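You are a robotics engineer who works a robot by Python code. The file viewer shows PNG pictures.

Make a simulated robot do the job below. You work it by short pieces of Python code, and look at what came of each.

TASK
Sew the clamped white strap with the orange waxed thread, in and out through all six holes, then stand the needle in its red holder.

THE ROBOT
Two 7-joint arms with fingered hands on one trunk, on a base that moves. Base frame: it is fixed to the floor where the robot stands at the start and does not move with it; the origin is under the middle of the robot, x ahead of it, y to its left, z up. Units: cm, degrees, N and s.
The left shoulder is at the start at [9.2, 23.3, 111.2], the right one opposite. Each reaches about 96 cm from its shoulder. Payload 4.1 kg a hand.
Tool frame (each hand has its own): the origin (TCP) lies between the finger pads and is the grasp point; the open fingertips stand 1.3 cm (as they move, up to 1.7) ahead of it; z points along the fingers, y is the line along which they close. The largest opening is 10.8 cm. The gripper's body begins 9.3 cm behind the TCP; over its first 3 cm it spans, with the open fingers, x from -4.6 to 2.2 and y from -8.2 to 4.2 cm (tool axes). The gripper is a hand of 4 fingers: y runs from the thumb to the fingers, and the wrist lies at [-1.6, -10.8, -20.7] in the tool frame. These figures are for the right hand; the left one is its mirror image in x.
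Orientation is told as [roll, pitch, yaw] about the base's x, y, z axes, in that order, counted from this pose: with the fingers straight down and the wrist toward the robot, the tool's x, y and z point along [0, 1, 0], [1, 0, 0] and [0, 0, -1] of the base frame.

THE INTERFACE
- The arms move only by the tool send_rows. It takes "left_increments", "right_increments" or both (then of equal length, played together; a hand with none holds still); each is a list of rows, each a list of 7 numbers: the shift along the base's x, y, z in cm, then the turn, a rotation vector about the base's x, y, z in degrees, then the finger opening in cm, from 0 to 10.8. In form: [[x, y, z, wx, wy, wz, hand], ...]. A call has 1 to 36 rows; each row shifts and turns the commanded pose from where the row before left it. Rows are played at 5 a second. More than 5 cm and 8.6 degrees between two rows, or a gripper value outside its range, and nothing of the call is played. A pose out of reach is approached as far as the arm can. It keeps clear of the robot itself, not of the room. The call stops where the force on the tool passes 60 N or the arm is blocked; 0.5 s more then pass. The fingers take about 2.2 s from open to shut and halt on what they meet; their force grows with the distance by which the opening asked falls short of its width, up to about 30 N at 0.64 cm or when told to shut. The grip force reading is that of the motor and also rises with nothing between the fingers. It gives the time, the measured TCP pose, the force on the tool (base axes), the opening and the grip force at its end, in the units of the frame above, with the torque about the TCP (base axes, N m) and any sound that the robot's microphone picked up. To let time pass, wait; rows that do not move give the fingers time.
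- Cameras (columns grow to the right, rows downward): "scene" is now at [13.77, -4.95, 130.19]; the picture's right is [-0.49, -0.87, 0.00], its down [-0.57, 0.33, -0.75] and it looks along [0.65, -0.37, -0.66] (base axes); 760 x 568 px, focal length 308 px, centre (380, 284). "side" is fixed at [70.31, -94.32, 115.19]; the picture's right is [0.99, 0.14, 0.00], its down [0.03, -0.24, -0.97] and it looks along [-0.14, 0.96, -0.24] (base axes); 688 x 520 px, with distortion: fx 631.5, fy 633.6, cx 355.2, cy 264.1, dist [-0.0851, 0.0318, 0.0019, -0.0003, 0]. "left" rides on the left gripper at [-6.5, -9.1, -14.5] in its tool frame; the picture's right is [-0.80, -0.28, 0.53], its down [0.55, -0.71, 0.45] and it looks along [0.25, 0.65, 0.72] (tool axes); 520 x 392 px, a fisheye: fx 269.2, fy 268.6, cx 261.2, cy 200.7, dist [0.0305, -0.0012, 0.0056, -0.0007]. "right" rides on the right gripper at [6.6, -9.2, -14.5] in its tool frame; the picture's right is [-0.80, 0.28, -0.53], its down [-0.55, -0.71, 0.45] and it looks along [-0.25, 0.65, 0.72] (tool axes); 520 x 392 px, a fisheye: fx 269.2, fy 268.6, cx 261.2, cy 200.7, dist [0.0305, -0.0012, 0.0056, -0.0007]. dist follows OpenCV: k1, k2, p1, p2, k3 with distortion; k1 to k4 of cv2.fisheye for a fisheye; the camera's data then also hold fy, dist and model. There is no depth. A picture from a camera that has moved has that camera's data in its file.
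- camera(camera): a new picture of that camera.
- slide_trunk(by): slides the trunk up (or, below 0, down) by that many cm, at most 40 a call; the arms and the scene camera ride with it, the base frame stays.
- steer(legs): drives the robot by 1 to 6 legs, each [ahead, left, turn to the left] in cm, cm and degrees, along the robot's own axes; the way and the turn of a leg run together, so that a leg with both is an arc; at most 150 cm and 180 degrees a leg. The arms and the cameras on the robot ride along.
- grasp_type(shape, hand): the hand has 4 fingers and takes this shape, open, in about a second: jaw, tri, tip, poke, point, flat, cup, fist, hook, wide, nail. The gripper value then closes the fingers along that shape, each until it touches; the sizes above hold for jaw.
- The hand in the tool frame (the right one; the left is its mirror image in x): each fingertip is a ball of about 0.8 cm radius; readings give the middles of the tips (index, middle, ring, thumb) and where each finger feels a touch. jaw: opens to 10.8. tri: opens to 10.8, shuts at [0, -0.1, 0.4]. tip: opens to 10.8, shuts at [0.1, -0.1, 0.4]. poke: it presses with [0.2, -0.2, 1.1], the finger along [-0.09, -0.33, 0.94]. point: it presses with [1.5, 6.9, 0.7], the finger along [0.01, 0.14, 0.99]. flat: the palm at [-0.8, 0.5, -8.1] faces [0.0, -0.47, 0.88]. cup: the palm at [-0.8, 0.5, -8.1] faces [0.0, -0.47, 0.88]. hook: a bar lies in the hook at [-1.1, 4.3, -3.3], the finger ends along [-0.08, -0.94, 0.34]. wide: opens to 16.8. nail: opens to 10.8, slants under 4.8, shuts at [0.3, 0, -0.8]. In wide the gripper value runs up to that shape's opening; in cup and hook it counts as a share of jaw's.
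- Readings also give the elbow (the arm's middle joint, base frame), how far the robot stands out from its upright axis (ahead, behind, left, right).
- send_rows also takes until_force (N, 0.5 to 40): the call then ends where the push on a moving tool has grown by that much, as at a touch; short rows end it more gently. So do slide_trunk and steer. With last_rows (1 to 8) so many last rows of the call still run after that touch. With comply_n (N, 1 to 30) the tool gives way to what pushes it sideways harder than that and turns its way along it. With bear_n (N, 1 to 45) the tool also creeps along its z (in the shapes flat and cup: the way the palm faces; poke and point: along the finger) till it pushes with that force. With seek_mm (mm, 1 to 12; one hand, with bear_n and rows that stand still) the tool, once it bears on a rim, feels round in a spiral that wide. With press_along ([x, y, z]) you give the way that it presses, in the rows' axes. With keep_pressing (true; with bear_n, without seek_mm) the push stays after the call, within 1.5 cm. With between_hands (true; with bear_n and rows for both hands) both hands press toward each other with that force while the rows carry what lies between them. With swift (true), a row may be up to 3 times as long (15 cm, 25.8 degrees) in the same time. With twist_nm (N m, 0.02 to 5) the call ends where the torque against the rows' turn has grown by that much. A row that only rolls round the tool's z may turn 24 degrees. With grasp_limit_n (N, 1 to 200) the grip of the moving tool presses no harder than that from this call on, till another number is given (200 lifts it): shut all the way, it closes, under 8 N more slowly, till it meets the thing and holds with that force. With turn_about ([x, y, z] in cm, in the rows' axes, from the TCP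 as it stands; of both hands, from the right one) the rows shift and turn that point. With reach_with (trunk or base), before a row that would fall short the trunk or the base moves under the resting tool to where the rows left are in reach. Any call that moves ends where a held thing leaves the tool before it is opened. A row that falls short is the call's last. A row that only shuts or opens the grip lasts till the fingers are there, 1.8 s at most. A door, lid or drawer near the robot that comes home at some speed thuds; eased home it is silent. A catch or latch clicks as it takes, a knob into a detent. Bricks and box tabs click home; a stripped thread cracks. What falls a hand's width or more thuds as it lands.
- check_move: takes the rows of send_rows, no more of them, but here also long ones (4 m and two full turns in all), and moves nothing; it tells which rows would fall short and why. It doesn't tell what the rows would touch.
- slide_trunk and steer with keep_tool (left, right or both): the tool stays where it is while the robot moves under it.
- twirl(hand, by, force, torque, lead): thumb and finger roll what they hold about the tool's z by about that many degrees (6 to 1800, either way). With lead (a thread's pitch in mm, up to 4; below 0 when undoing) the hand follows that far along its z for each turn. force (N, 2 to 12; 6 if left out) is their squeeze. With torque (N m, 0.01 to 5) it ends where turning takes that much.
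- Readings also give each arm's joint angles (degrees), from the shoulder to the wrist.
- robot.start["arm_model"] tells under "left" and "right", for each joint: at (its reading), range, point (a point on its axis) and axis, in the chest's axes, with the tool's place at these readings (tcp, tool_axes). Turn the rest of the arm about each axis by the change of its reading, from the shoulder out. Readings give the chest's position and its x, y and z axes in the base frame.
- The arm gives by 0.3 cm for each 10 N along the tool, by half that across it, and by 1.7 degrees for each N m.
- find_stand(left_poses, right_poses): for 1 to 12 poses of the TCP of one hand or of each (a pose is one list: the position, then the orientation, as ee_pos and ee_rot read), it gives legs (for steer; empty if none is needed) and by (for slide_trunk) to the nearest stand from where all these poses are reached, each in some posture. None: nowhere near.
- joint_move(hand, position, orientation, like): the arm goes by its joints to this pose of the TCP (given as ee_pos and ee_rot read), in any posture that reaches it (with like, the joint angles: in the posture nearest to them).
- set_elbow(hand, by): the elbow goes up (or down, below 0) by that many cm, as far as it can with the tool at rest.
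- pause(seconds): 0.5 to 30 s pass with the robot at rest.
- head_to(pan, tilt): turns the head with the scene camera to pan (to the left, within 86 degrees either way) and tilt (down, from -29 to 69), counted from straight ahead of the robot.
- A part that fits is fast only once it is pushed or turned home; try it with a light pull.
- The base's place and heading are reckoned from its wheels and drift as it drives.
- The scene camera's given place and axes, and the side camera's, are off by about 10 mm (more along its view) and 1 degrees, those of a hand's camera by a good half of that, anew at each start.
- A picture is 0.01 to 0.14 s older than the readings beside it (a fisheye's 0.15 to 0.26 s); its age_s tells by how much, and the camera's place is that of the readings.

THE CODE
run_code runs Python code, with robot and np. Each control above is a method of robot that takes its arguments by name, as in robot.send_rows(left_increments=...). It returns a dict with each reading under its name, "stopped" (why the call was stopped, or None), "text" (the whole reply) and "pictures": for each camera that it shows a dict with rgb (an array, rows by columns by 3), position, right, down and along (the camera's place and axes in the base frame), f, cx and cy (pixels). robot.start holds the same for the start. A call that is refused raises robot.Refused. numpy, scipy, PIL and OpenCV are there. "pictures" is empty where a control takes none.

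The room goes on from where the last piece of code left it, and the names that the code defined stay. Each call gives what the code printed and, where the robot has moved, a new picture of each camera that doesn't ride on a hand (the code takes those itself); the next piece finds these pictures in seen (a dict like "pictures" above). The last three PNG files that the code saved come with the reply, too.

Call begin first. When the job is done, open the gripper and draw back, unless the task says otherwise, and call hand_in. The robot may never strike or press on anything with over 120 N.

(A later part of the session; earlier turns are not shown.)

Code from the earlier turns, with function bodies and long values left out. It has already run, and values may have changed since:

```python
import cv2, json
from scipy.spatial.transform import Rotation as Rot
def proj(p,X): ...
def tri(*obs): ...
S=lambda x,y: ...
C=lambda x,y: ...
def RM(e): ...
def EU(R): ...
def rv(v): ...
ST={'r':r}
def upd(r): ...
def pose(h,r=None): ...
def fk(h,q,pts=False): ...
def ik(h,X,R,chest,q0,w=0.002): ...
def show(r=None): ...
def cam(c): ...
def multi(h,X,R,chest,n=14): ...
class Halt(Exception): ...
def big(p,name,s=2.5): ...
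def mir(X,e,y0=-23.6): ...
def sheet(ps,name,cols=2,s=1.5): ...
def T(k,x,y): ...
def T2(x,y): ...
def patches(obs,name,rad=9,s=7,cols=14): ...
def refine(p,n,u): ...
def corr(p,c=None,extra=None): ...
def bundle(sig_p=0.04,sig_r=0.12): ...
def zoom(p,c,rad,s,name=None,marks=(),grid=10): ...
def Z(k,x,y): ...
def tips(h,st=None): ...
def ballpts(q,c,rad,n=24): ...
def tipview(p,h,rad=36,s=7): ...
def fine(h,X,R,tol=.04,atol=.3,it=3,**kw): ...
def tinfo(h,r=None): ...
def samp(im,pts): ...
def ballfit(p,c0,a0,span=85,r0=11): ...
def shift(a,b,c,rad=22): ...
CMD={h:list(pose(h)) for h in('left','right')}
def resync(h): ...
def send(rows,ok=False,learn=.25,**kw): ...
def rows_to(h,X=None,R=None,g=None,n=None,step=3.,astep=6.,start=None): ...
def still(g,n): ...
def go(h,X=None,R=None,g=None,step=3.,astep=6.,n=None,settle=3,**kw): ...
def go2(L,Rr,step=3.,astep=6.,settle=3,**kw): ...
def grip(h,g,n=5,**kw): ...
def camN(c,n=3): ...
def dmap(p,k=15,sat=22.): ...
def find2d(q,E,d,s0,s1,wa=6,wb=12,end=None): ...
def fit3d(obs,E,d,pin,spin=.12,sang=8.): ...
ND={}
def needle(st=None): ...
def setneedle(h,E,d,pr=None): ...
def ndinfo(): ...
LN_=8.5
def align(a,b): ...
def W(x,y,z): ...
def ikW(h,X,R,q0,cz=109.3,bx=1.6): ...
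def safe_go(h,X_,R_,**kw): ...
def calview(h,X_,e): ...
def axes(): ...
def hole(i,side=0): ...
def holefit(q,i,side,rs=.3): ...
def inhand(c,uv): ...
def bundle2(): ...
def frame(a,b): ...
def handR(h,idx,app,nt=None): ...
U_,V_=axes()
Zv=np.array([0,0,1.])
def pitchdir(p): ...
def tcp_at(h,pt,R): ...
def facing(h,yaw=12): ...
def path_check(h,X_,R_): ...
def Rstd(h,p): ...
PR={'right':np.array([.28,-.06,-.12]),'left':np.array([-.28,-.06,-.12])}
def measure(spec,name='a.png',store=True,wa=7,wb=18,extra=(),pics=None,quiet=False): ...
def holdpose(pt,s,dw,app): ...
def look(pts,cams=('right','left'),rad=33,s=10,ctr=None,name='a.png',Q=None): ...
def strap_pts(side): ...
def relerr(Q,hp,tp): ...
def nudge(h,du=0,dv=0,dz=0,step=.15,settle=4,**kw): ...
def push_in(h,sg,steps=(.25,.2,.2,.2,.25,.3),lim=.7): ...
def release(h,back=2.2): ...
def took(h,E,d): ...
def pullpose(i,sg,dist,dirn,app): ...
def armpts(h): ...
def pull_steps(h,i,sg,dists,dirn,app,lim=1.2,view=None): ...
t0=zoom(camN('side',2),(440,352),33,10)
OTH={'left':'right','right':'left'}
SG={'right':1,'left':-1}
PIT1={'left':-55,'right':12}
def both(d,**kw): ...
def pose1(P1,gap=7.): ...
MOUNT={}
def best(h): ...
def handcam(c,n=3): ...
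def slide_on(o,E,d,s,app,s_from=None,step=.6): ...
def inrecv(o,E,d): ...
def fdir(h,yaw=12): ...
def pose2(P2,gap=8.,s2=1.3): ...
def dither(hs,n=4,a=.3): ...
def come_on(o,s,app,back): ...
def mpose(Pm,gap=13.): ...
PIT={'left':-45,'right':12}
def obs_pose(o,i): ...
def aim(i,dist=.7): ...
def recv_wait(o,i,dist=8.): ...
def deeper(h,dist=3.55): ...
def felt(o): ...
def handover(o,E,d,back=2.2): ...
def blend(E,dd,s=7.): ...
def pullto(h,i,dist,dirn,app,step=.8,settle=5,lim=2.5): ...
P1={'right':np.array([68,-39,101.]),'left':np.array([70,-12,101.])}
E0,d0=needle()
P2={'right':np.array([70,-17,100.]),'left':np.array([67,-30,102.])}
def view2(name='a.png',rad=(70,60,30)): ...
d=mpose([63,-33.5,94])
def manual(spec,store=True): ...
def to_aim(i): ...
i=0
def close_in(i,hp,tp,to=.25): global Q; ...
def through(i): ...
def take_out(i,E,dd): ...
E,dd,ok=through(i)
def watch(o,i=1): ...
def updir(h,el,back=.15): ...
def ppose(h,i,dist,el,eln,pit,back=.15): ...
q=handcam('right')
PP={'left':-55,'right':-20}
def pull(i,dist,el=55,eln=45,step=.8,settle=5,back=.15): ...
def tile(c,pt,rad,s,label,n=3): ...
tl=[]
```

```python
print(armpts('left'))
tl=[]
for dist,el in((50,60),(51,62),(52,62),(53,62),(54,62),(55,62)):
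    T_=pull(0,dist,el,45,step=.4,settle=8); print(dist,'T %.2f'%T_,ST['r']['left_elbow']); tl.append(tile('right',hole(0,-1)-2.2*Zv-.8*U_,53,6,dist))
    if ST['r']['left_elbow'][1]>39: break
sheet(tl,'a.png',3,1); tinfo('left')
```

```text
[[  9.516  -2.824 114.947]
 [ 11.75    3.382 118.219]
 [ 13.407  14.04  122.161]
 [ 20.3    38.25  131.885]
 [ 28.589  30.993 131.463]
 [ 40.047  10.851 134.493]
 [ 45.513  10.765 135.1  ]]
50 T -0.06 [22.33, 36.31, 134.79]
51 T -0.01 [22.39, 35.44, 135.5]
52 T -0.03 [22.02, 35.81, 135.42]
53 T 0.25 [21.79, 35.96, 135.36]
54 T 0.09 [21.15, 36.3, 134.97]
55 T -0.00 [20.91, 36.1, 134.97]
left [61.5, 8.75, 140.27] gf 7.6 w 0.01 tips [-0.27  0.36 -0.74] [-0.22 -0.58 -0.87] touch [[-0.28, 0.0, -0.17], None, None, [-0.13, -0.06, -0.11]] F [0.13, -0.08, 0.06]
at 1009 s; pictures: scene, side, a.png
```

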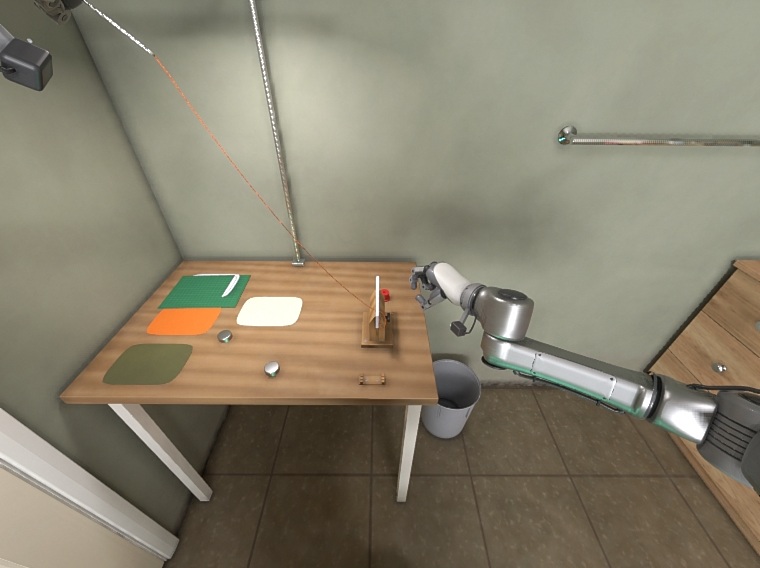

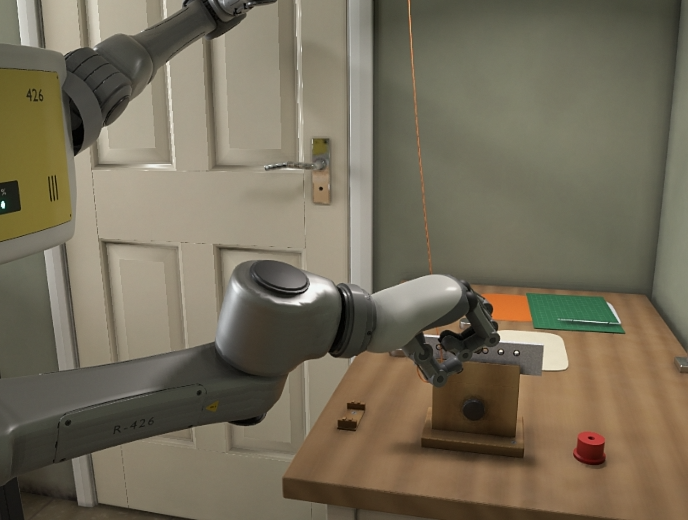

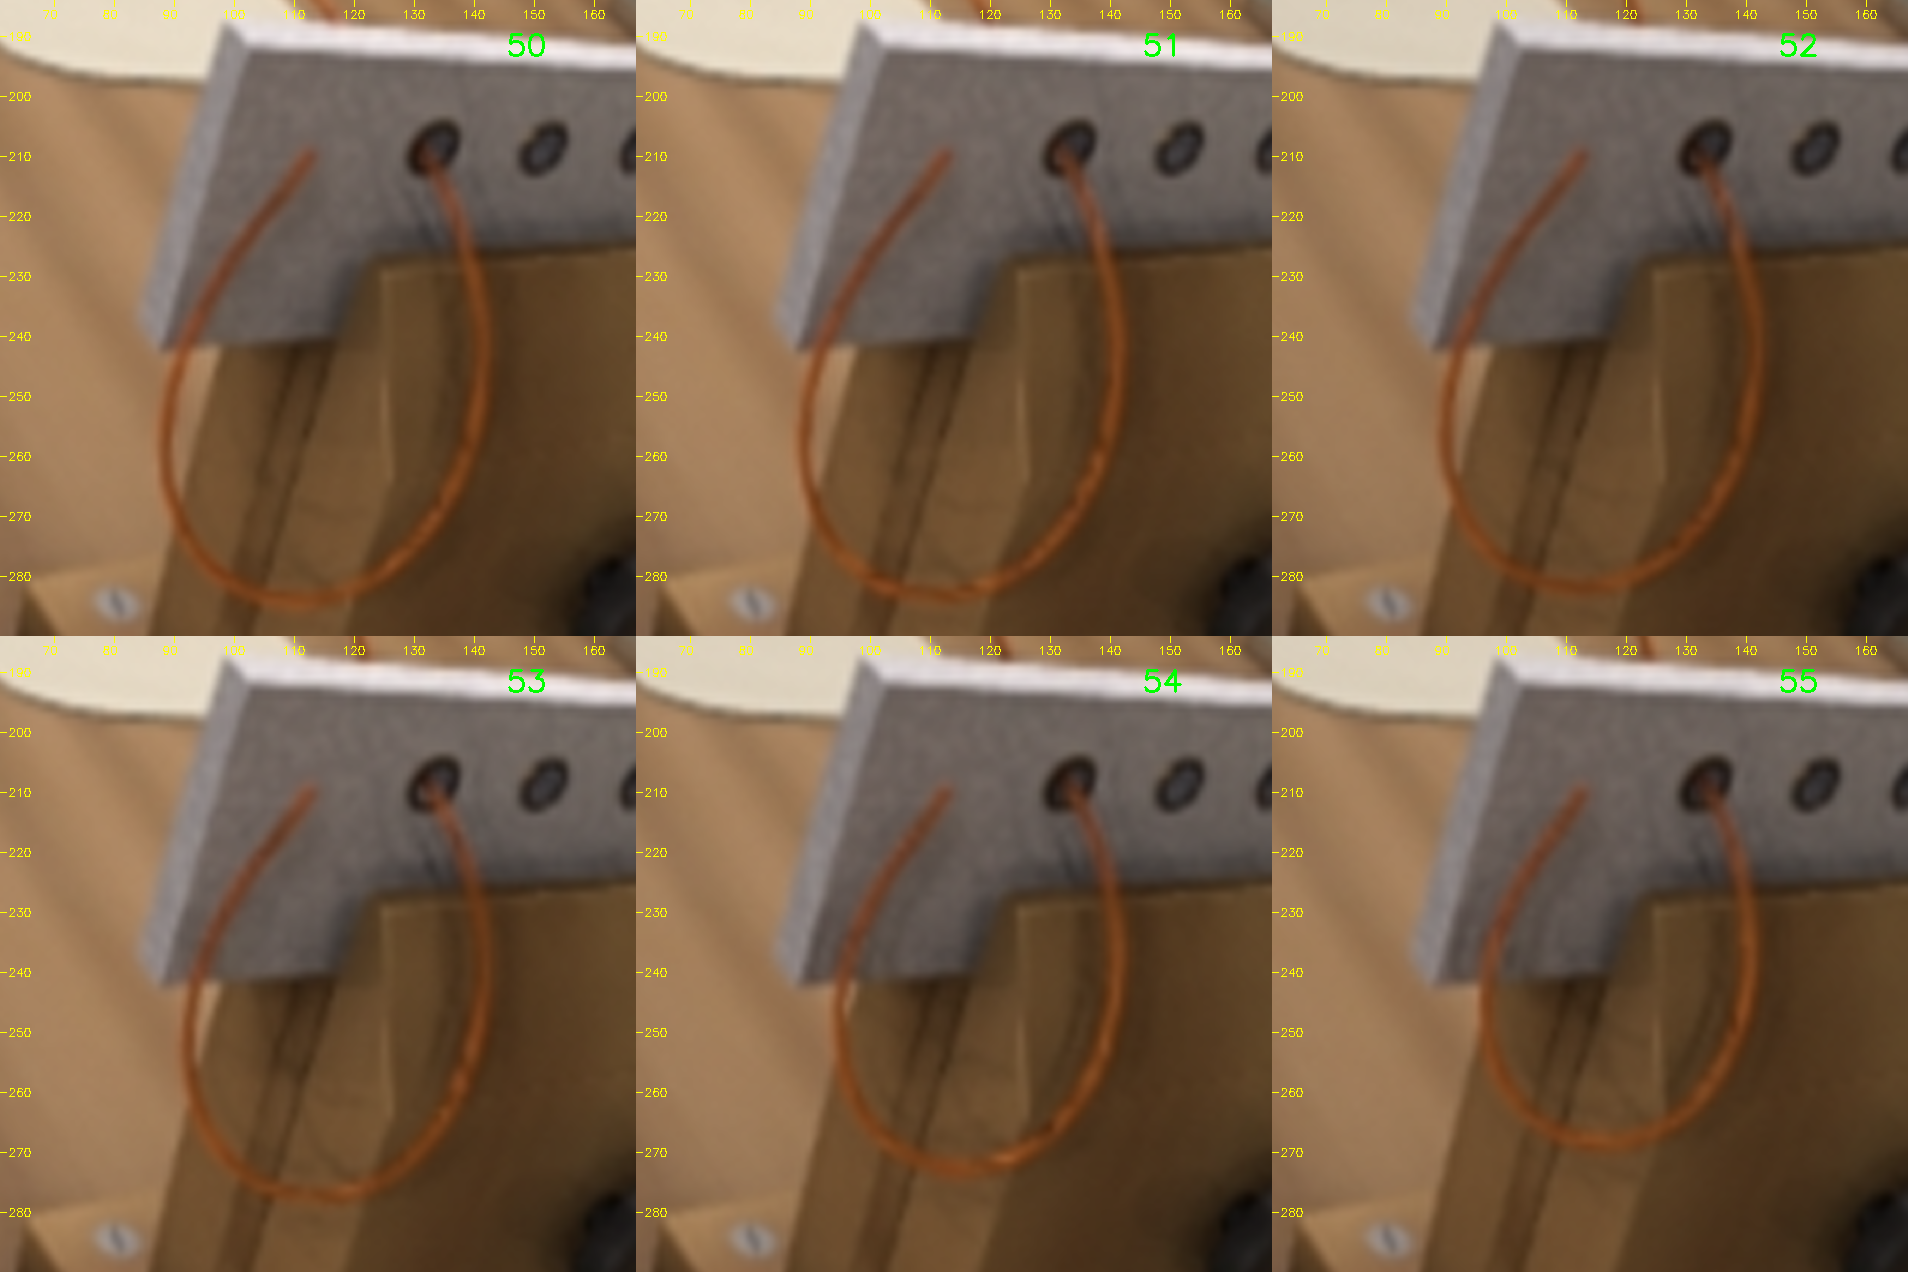

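```python
def edge_view(o,i=0,dv=0.):
    R=Rstd(o,-48); m=MOUNT[o][0]; X=tcp_at(o,hole(i)+1.0*Zv,R); c=X+R@m
    return X-V_*((c-hole(i))@V_-dv),R
X,R=edge_view('right'); print(X); path_check('right',X,R); go('right',X,R,step=1,astep=3,settle=5)
q=handcam('right',5); t1=zoom(q,proj(q,hole(0))[0],60,8)
X,R=edge_view('right',0,2.5); go('right',X,R,step=1,astep=3,settle=5)
q=handcam('right',5); t2=zoom(q,proj(q,hole(0))[0],60,8); sheet([t1,t2],'a.png',2,1)
```

```text
[ 69.068 -28.876  88.178]
right every row is in reach
at 1015 s; pictures: scene, side, a.png
```

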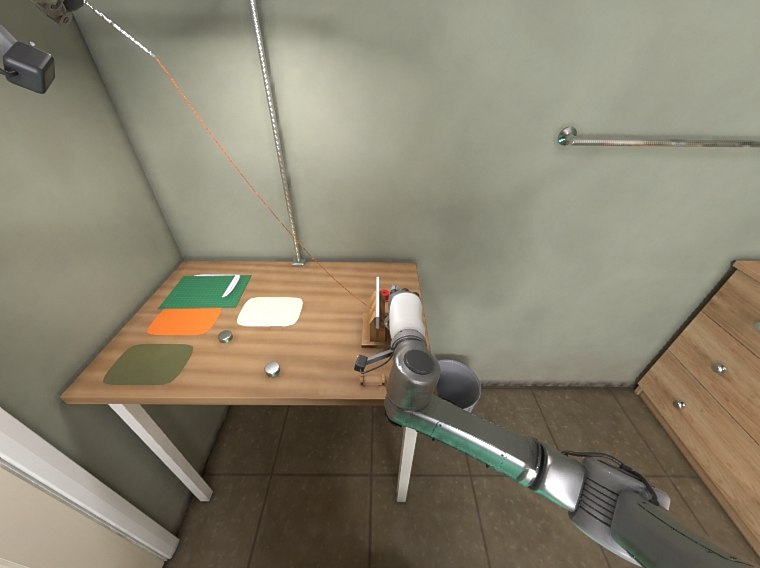

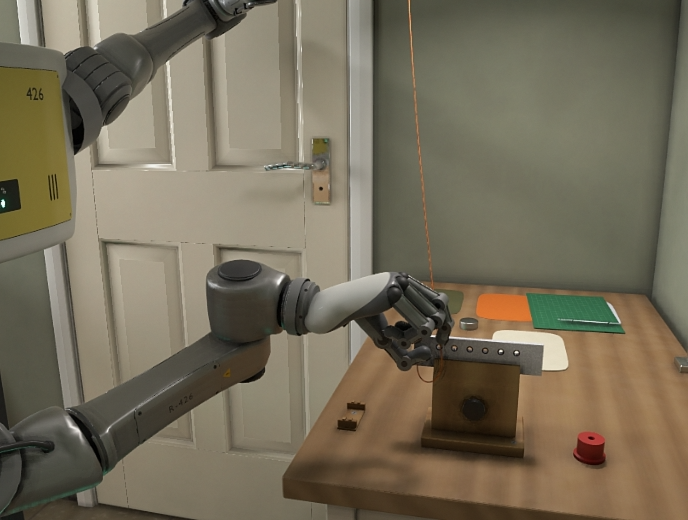

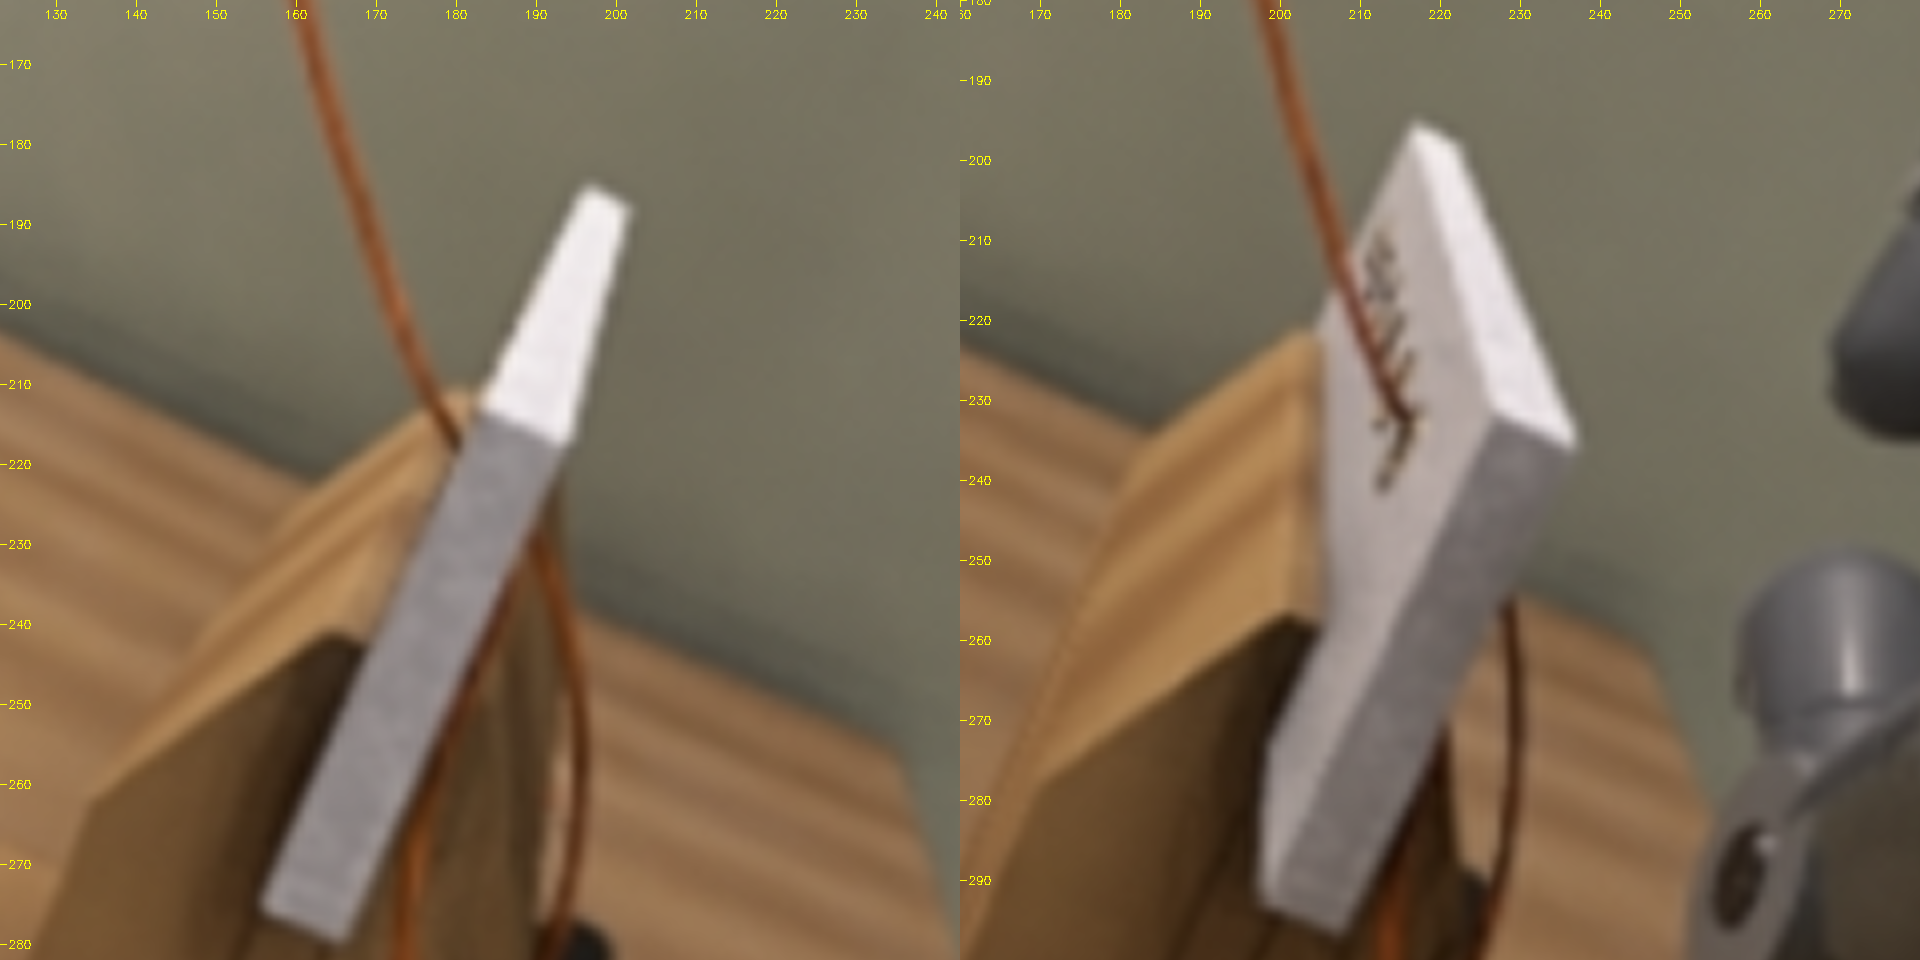

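```python
X,R=watch('right'); X=X-7*U_-3*V_; go('right',CMD['right'][0]-4*V_,None,step=1,settle=0); go('right',X,R,step=1,astep=3,settle=4)
def two(c,i,label,dz=-1.2,rad=36):
    pt=hole(i,-1 if c=='right' else 1)+dz*Zv
    a=tile(c,pt,rad,480/2/rad,label); b=tile('side',pt,30,8,label,4); return np.vstack([a[:480,:480],b[:480,:480]])
tl=[]
for dist in(55,56,57,58):
    T_=pull(0,dist,62,45,step=.3,settle=8); print(dist,'T %.2f'%T_,ST['r']['left_elbow']); tl.append(two('right',-.5,dist,-1.6))
sheet(tl,'a.png',4,1); tinfo('left')
```

```text
55 T 0.11 [20.74, 36.69, 135.21]
56 T -0.19 [20.56, 36.42, 135.07]
57 T 0.19 [20.19, 36.67, 134.96]
58 T 0.01 [19.85, 36.86, 134.82]
left [61.12, 10.08, 142.83] gf 7.7 w 0.01 tips [-0.29  0.37 -0.8 ] [-0.22 -0.58 -0.87] touch [[-0.21, 0.08, -0.25], None, None, [-0.14, -0.02, -0.07]] F [0.06, -0.12, 0.06]
at 1030 s; pictures: scene, side, a.png
```

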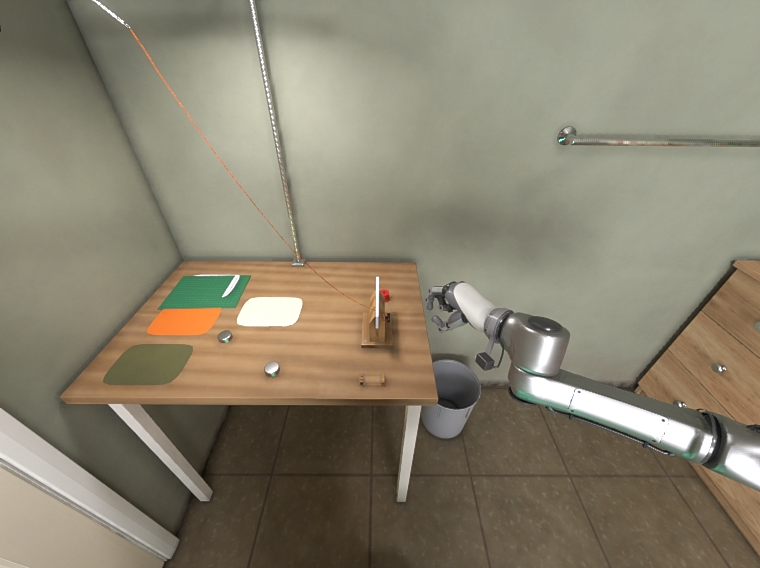

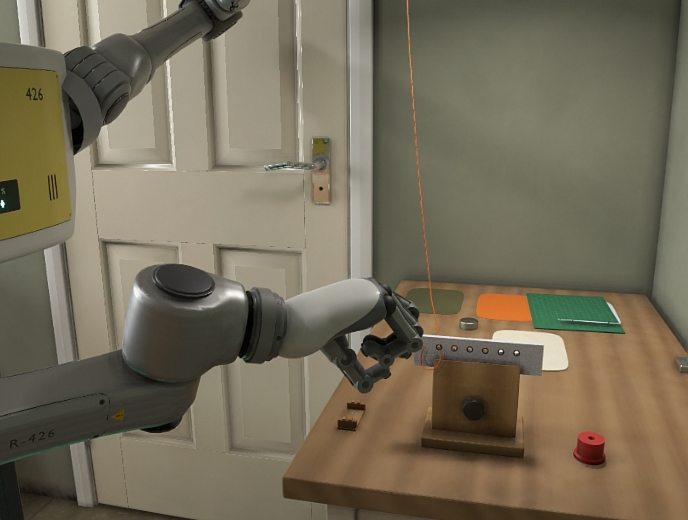

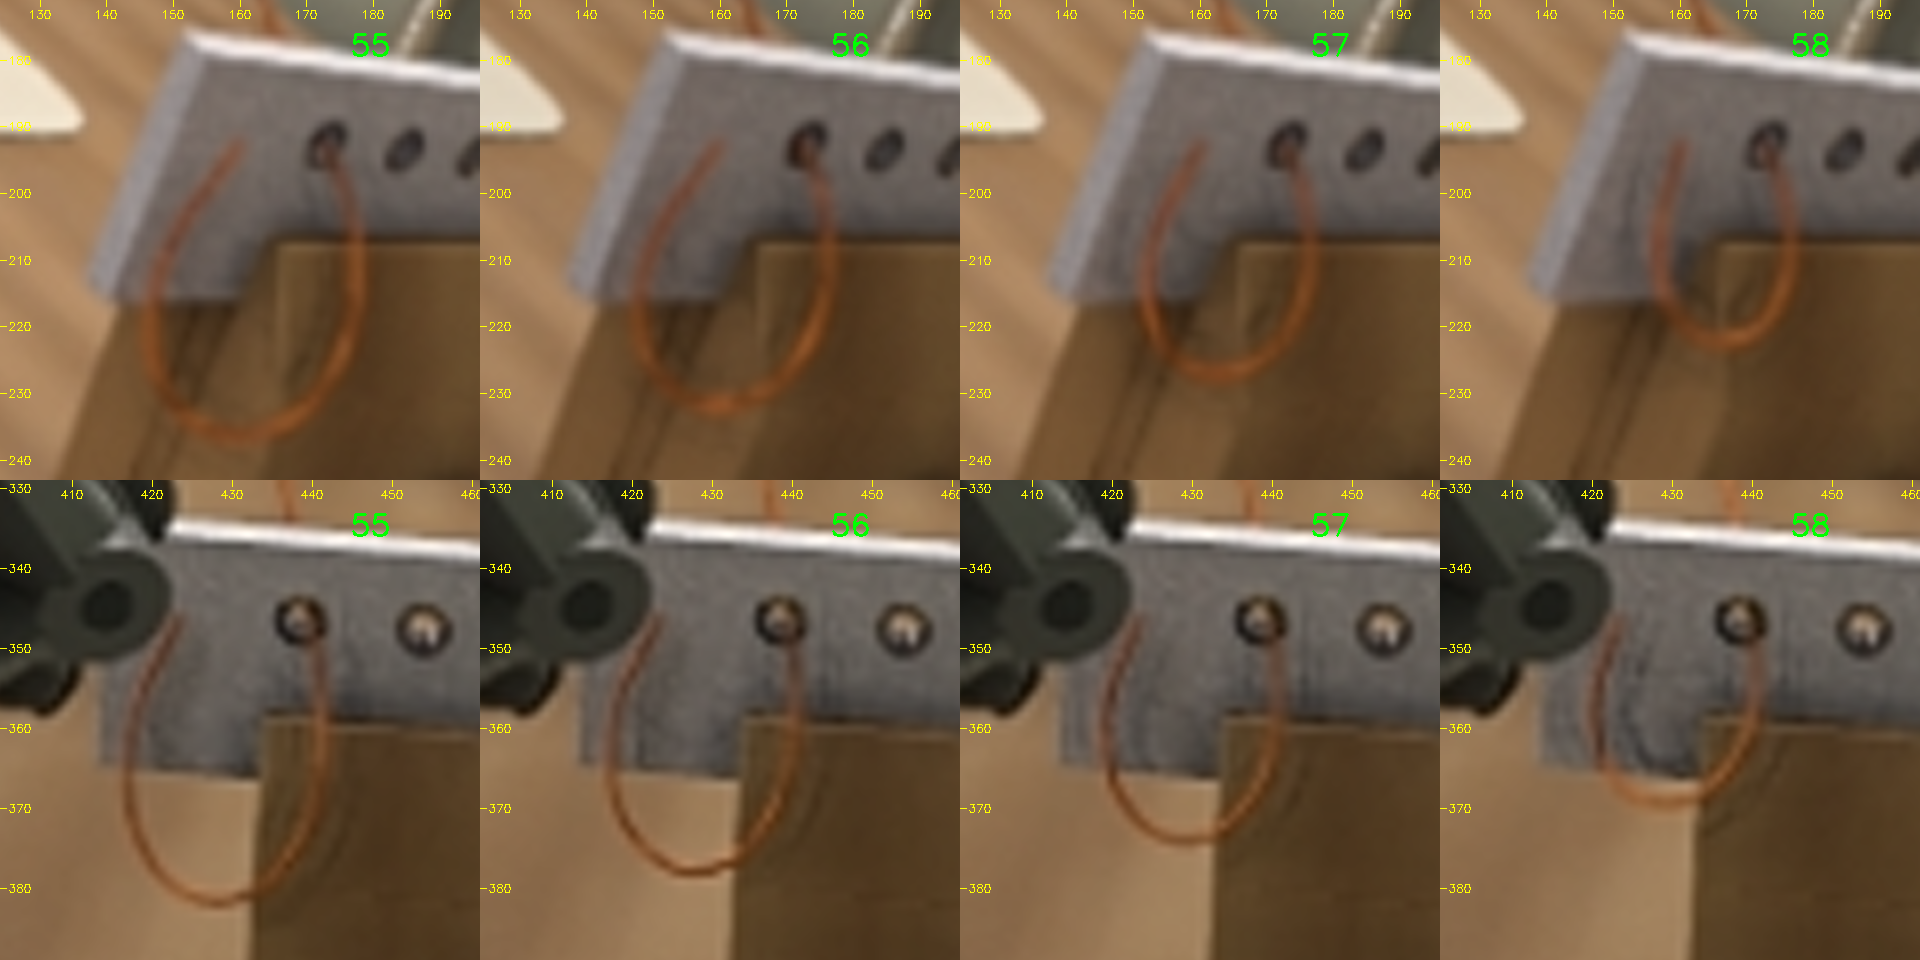

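```python
pull(0,45,60,45,step=1.,settle=0); t0=two('right',-.5,'45',-1.6)
X,R=holdpose([70,2,104],7,V_,pitchdir(-50)); path_check('left',X,R); go('left',X,R,step=1.2,astep=3,settle=3); t1=two('right',-.5,'low',-1.6)
d=pose1(P1['left']); go('left',*d['left'],step=1.2,astep=3,settle=3); t2=two('right',-.5,'p1',-1.6)
sheet([t0,t1,t2],'b.png',3,1)
go('right',CMD['right'][0]+[0,0,12],None,step=2,settle=0); path_check('right',*d['right']); go('right',*d['right'],step=1.5,astep=4,settle=5); show(); tinfo('left')
E0,d0=needle(); E,dd=measure([('left',5.8,0,'eye'),('right',5.8,0,'eye')],store=False); print('pred',E0,d0,'meas',E,dd); inrecv('left',E,dd)
```

```text
Traceback (most recent call last):
  File "code111", line 1, in <module>
    pull(0,45,60,45,step=1.,settle=0); t0=two('right',-.5,'45',-1.6)
    ~~~~^^^^^^^^^^^^^^^^^^^^^^^^^^^^^
  File "code107", line 4, in pull
    return -np.array(r[h+'_mean force'])@updir(h,el,back)
                     ~^^^^^^^^^^^^^^^^^
KeyError: 'left_mean force'
at 1033 s; pictures: scene, side
```

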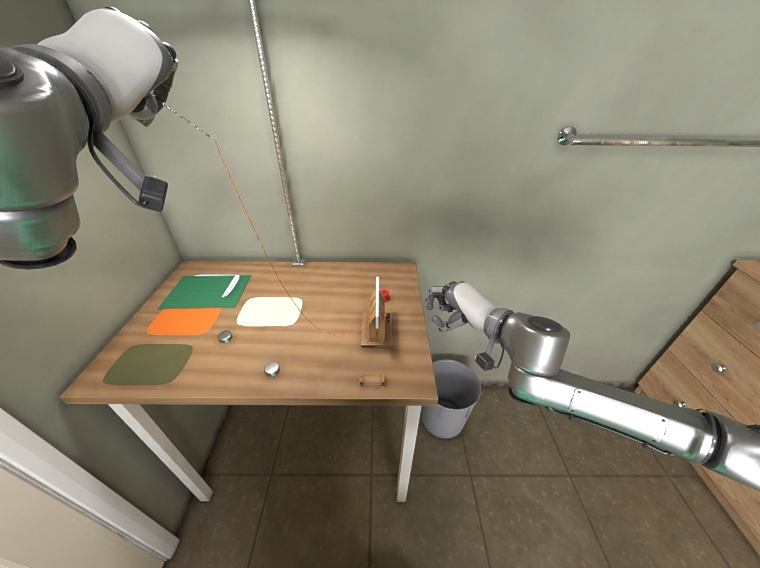

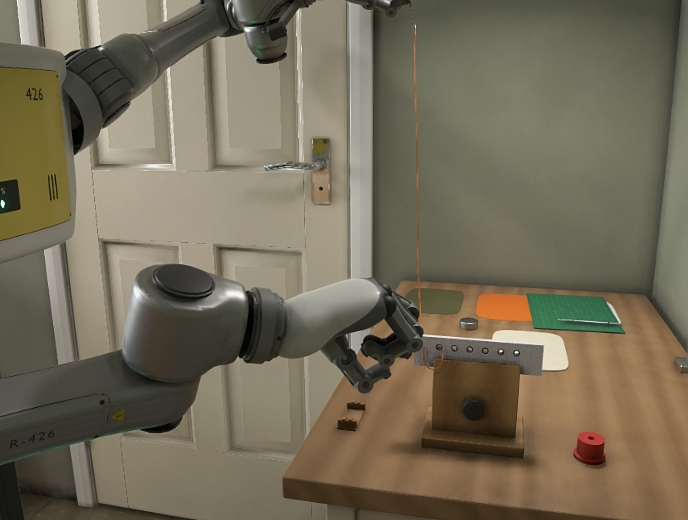

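```python
def pull(i,dist,el=55,eln=45,step=.8,settle=5,back=.15):
    h=ND['h']; X,R=ppose(h,i,dist,el,eln,PIT[h]+(PP[h]-PIT[h])*eln/45,back*el/55); r=go(h,X,R,step=step,astep=3,settle=settle)
    return -np.array(r.get(h+'_mean force',r[h+'_wrist_force']))@updir(h,el,back)
t0=two('right',-.5,'45',-1.6)
X,R=holdpose([70,2,104],7,V_,pitchdir(-50)); path_check('left',X,R); go('left',X,R,step=1.2,astep=3,settle=3); t1=two('right',-.5,'low',-1.6)
d=pose1(P1['left']); go('left',*d['left'],step=1.2,astep=3,settle=3); t2=two('right',-.5,'p1',-1.6)
sheet([t0,t1,t2],'b.png',3,1)
go('right',CMD['right'][0]+[0,0,12],None,step=2,settle=0); path_check('right',*d['right']); go('right',*d['right'],step=1.5,astep=4,settle=5); show(); tinfo('left')
E0,d0=needle(); E,dd=measure([('left',5.8,0,'eye'),('right',5.8,0,'eye')],store=False); print('pred',E0,d0,'meas',E,dd); inrecv('left',E,dd)
```

```text
left every row is in reach
right every row is in reach
t 1049.2 stopped None
  left [70.34, -11.55, 100.97] [-13.6, -54.0, 5.2] F [0.4, 0.4, -0.2] w 0.01 gf 7.6 nail q [85.2, 54.3, -114.9, 121.0, -21.8, -88.5, 136.6] elb [45.59, 21.93, 120.3]
  right [68.98, -22.1, 100.68] [4.2, 12.7, -10.5] F [-0.1, -0.3, -0.8] w 1.23 gf 0.0 nail q [87.4, 34.5, -71.3, 97.9, 68.4, -86.3, 89.4] elb [45.25, -53.94, 119.98]
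left [70.34, -11.55, 100.97] gf 7.6 w 0.01 tips [-0.29  0.37 -0.8 ] [-0.22 -0.58 -0.87] touch [[-0.21, -0.02, -0.19], None, None, [-0.15, -0.09, -0.21]] F [0.2, -0.16, 0.06]
left score 0.66 [272.055 241.744] [349.141 207.887] [348.484 208.176]
right score 0.68 [144.818 180.274] [232.321 213.287] [232.805 213.469]
res [-0.017  0.031 -1.385 -0.017 -0.005 -0.008  0.193  0.003  0.428 -0.502  0.078 -0.397]
pred [ 69.483 -18.973 100.999] [ 0.079  0.997 -0.002] meas [ 70.312 -18.821 100.831] [-0.016  1.     0.022]
needle in left frame: s=6.80 [-0.28   0.035  0.018] want [-0.28 -0.06 -0.35] dir [ 0.98   0.062 -0.189]
at 1049 s; pictures: scene, side, b.png, a.png
```

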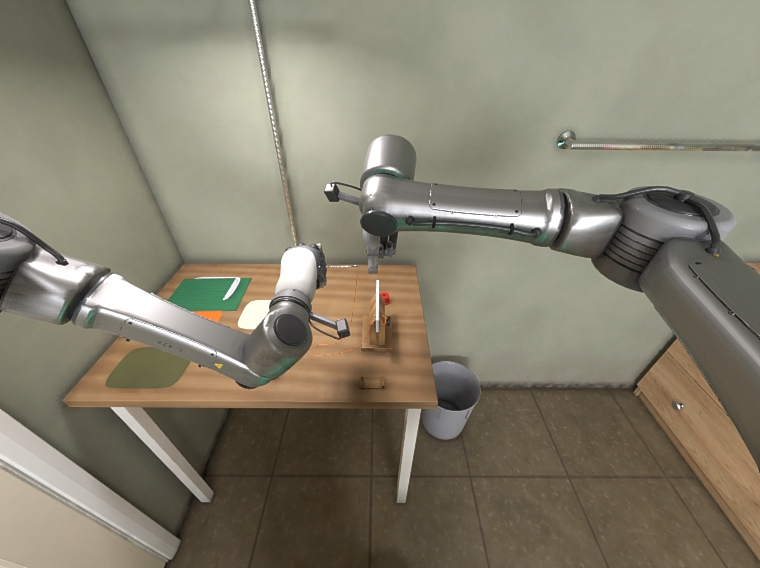

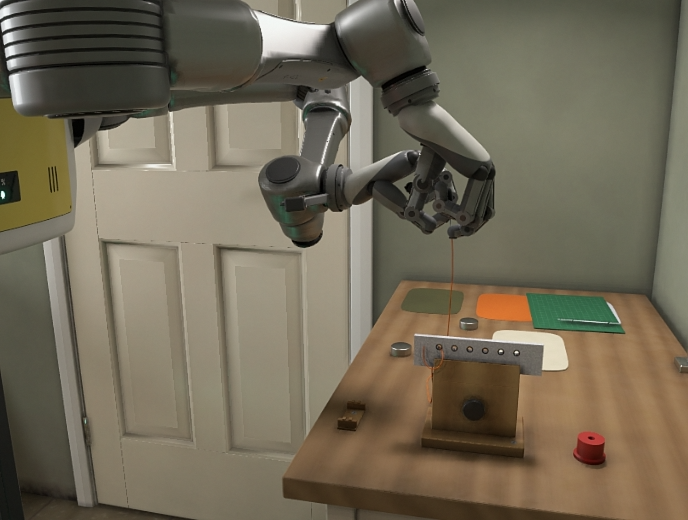

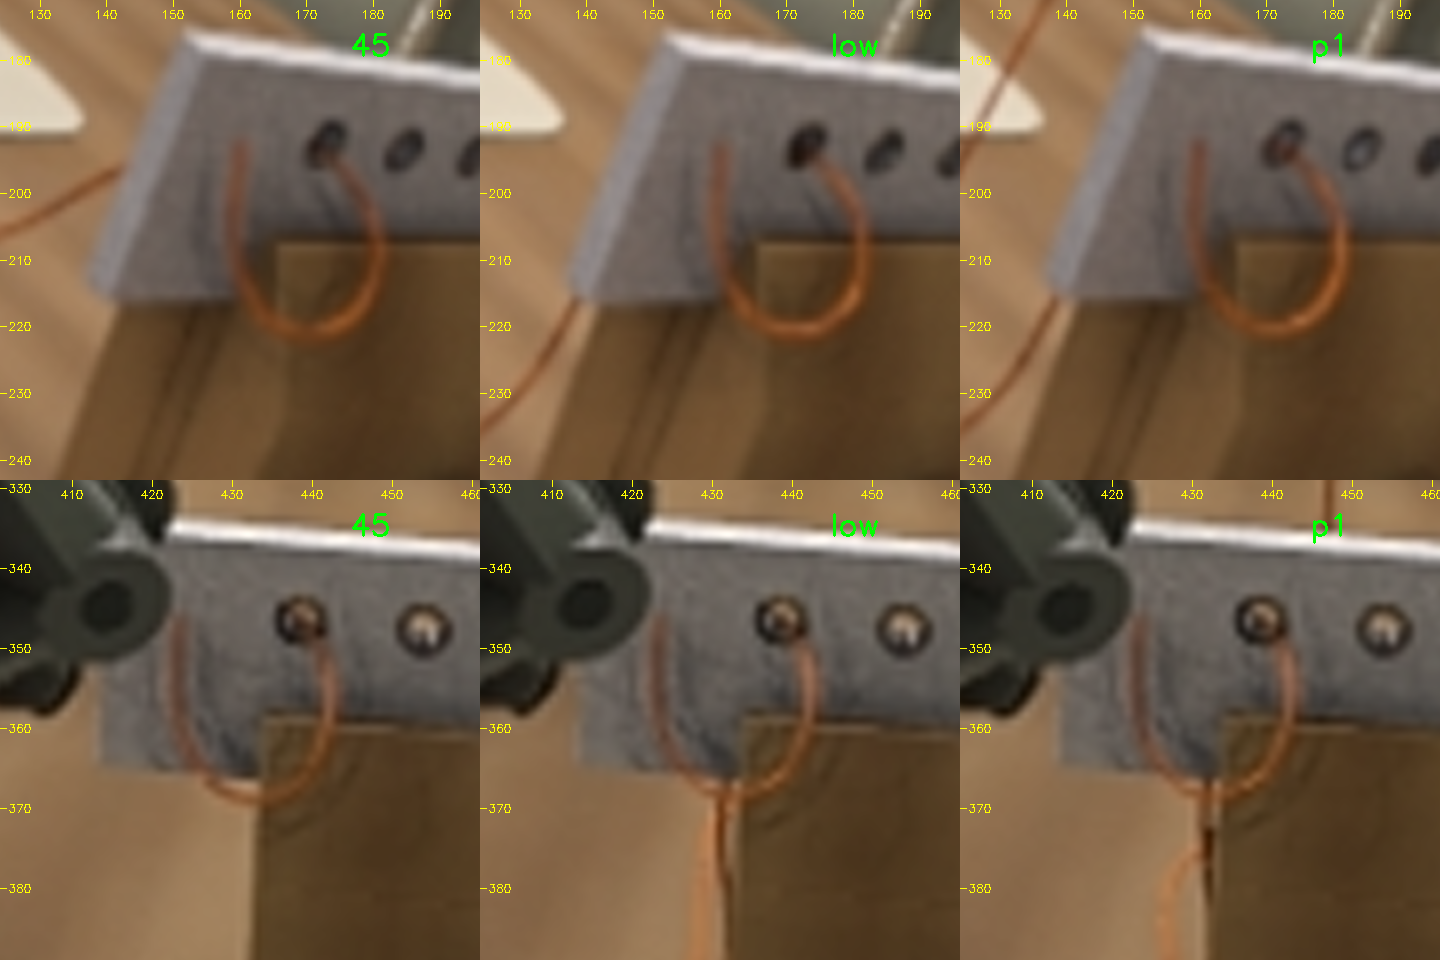

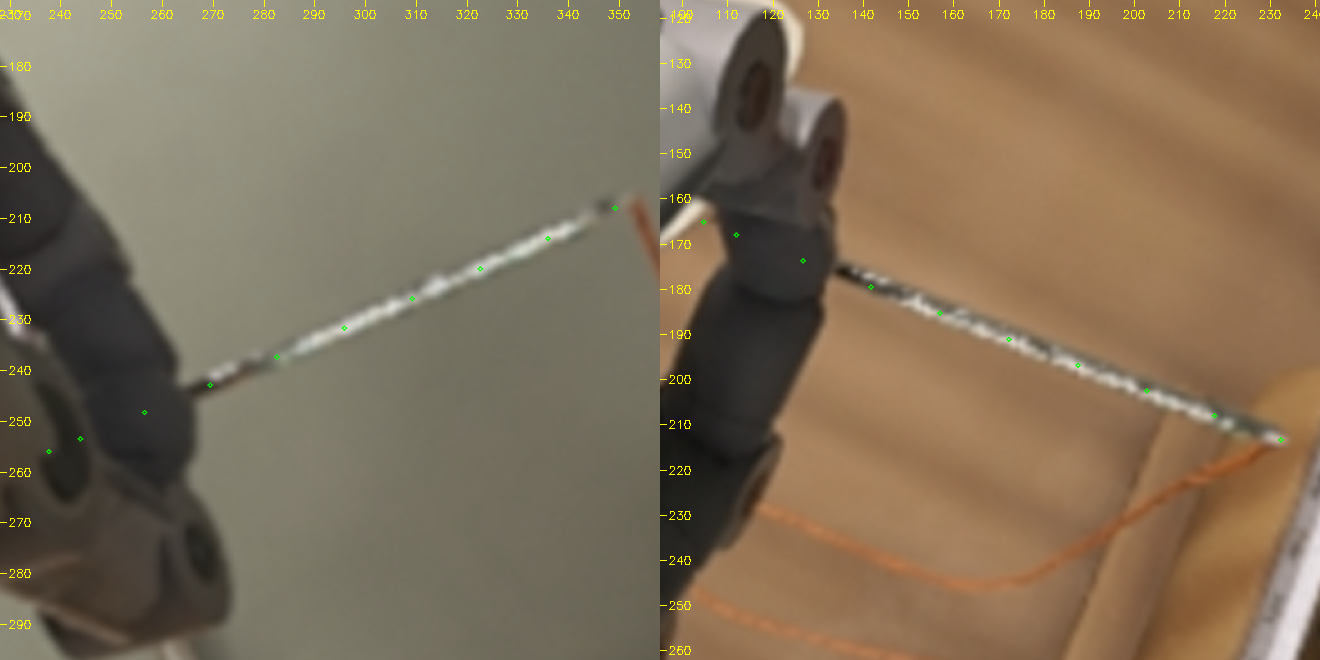

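```python
def flipA(E,dd):
    h=ND['h']; o=OTH[h]; setneedle(h,E,dd,best(h)); s=np.dot(PR[h]-ND['E'],ND['d']); ndinfo()
    slide_on(o,E,dd,min(4.2,s-2.8),pitchdir(PIT1[o]),s_from=-1.5); E,dd=needle(); inrecv(o,E,dd)
    Q=look([E+dd*s for s in np.r_[0:8.01:1]],rad=55,s=6,ctr=E+dd*4.15,name=None); t=ND['tiles']
    handover(o,E,dd)
    go(h,CMD[h][0]-7*SG[h]*V_,None,step=1.5,settle=5); tinfo(o)
    E,dd=measure([(o,5.4,8.5,'tip'),(h,5.4,8.5,None)],name=None); sheet(t+ND['tiles'],'b.png',2,.8)
    d=pose2(P2[o])
    for k in d: path_check(k,*d[k])
    both(d,step=1.5,astep=4,settle=5); tinfo(o); return view2()
def flipB():
    h=ND['h']; o=OTH[h]; s=np.dot(PR[h]-ND['E'],ND['d']); s2=min(1.35,s-2.75)
    come_on(o,s2,fdir(o),2.5); dither(['left','right'],2)
    come_on(o,s2,fdir(o),0); E,dd=needle(); inrecv(o,E,dd); tinfo(h)
    view2('b.png'); handover(o,E,dd,back=5)
    a,b={'left':([66,-3.5,99],[65,-3.5,93]),'right':([64,-34,100],[63,-33.5,94])}[o]
    d=mpose(a)
    for k in d: path_check(k,*d[k])
    both(d,step=1.5,astep=4,settle=0); both(mpose(b),step=1.5,astep=4,settle=5); tinfo(o)
    return measure([(o,2.6,8.5,'tip'),(h,2.6,8.5,'tip')])
Q=flipA(E-.13*dd,dd)
```

```text
needle in left s=7.00 pinch [-0.218  0.038  0.006] dir [ 0.98   0.062 -0.189] slopes y 3.6 z -10.9
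needle in right frame: s=4.15 [ 0.28  -0.028 -0.352] want [ 0.28 -0.06 -0.35] dir [ 0.991 -0.093  0.093]
right [70.1, -15.07, 100.57] gf 5.4 w 0.0 tips [ 0.46  0.62 -0.8 ] [ 0.28 -0.52 -0.91] touch [[0.27, 0.2, -0.32], None, None, [0.12, 0.04, -0.26]] F [-0.2, -0.22, 0.68]
needle in right s=4.13 pinch [ 0.262 -0.027 -0.124] dir [ 0.991 -0.094  0.094] slopes y -5.4 z 5.4
right [70.23, -15.08, 100.64] gf 5.2 w 0.0 tips [ 0.37  0.68 -0.81] [ 0.28 -0.52 -0.91] touch [[0.15, 0.09, -0.19], None, None, [0.24, 0.05, -0.19]] F [-1.2, -0.4, -0.9]
right [70.23, -15.06, 100.65] gf 5.1 w 0.0 tips [ 0.37  0.68 -0.81] [ 0.28 -0.52 -0.91] touch [[0.07, 0.15, -0.22], None, None, [0.28, 0.04, -0.26]] F [0.18, -0.04, 0.1]
right score 0.67 [250.772 235.918] [206.184 215.699] [206.307 215.755]
left score 0.59 [377.601 214.478] [340.321 233.889] None
res [-0.    -0.019 -0.571  0.01   0.013  0.014 -0.303  0.093  0.002  0.11  -0.033]
needle in right s=3.97 pinch [ 0.253  0.009 -0.139] dir [ 0.988 -0.058  0.144] slopes y -3.4 z 8.3
right every row is in reach
left every row is in reach
right [69.93, -17.13, 99.44] gf 5.2 w 0.0 tips [ 0.37  0.68 -0.81] [ 0.28 -0.52 -0.91] touch [[0.13, 0.1, -0.18], None, None, [0.28, 0.0, -0.06]] F [-0.02, 0.24, 0.0]
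at 1070 s; pictures: scene, side, b.png, a.png
```

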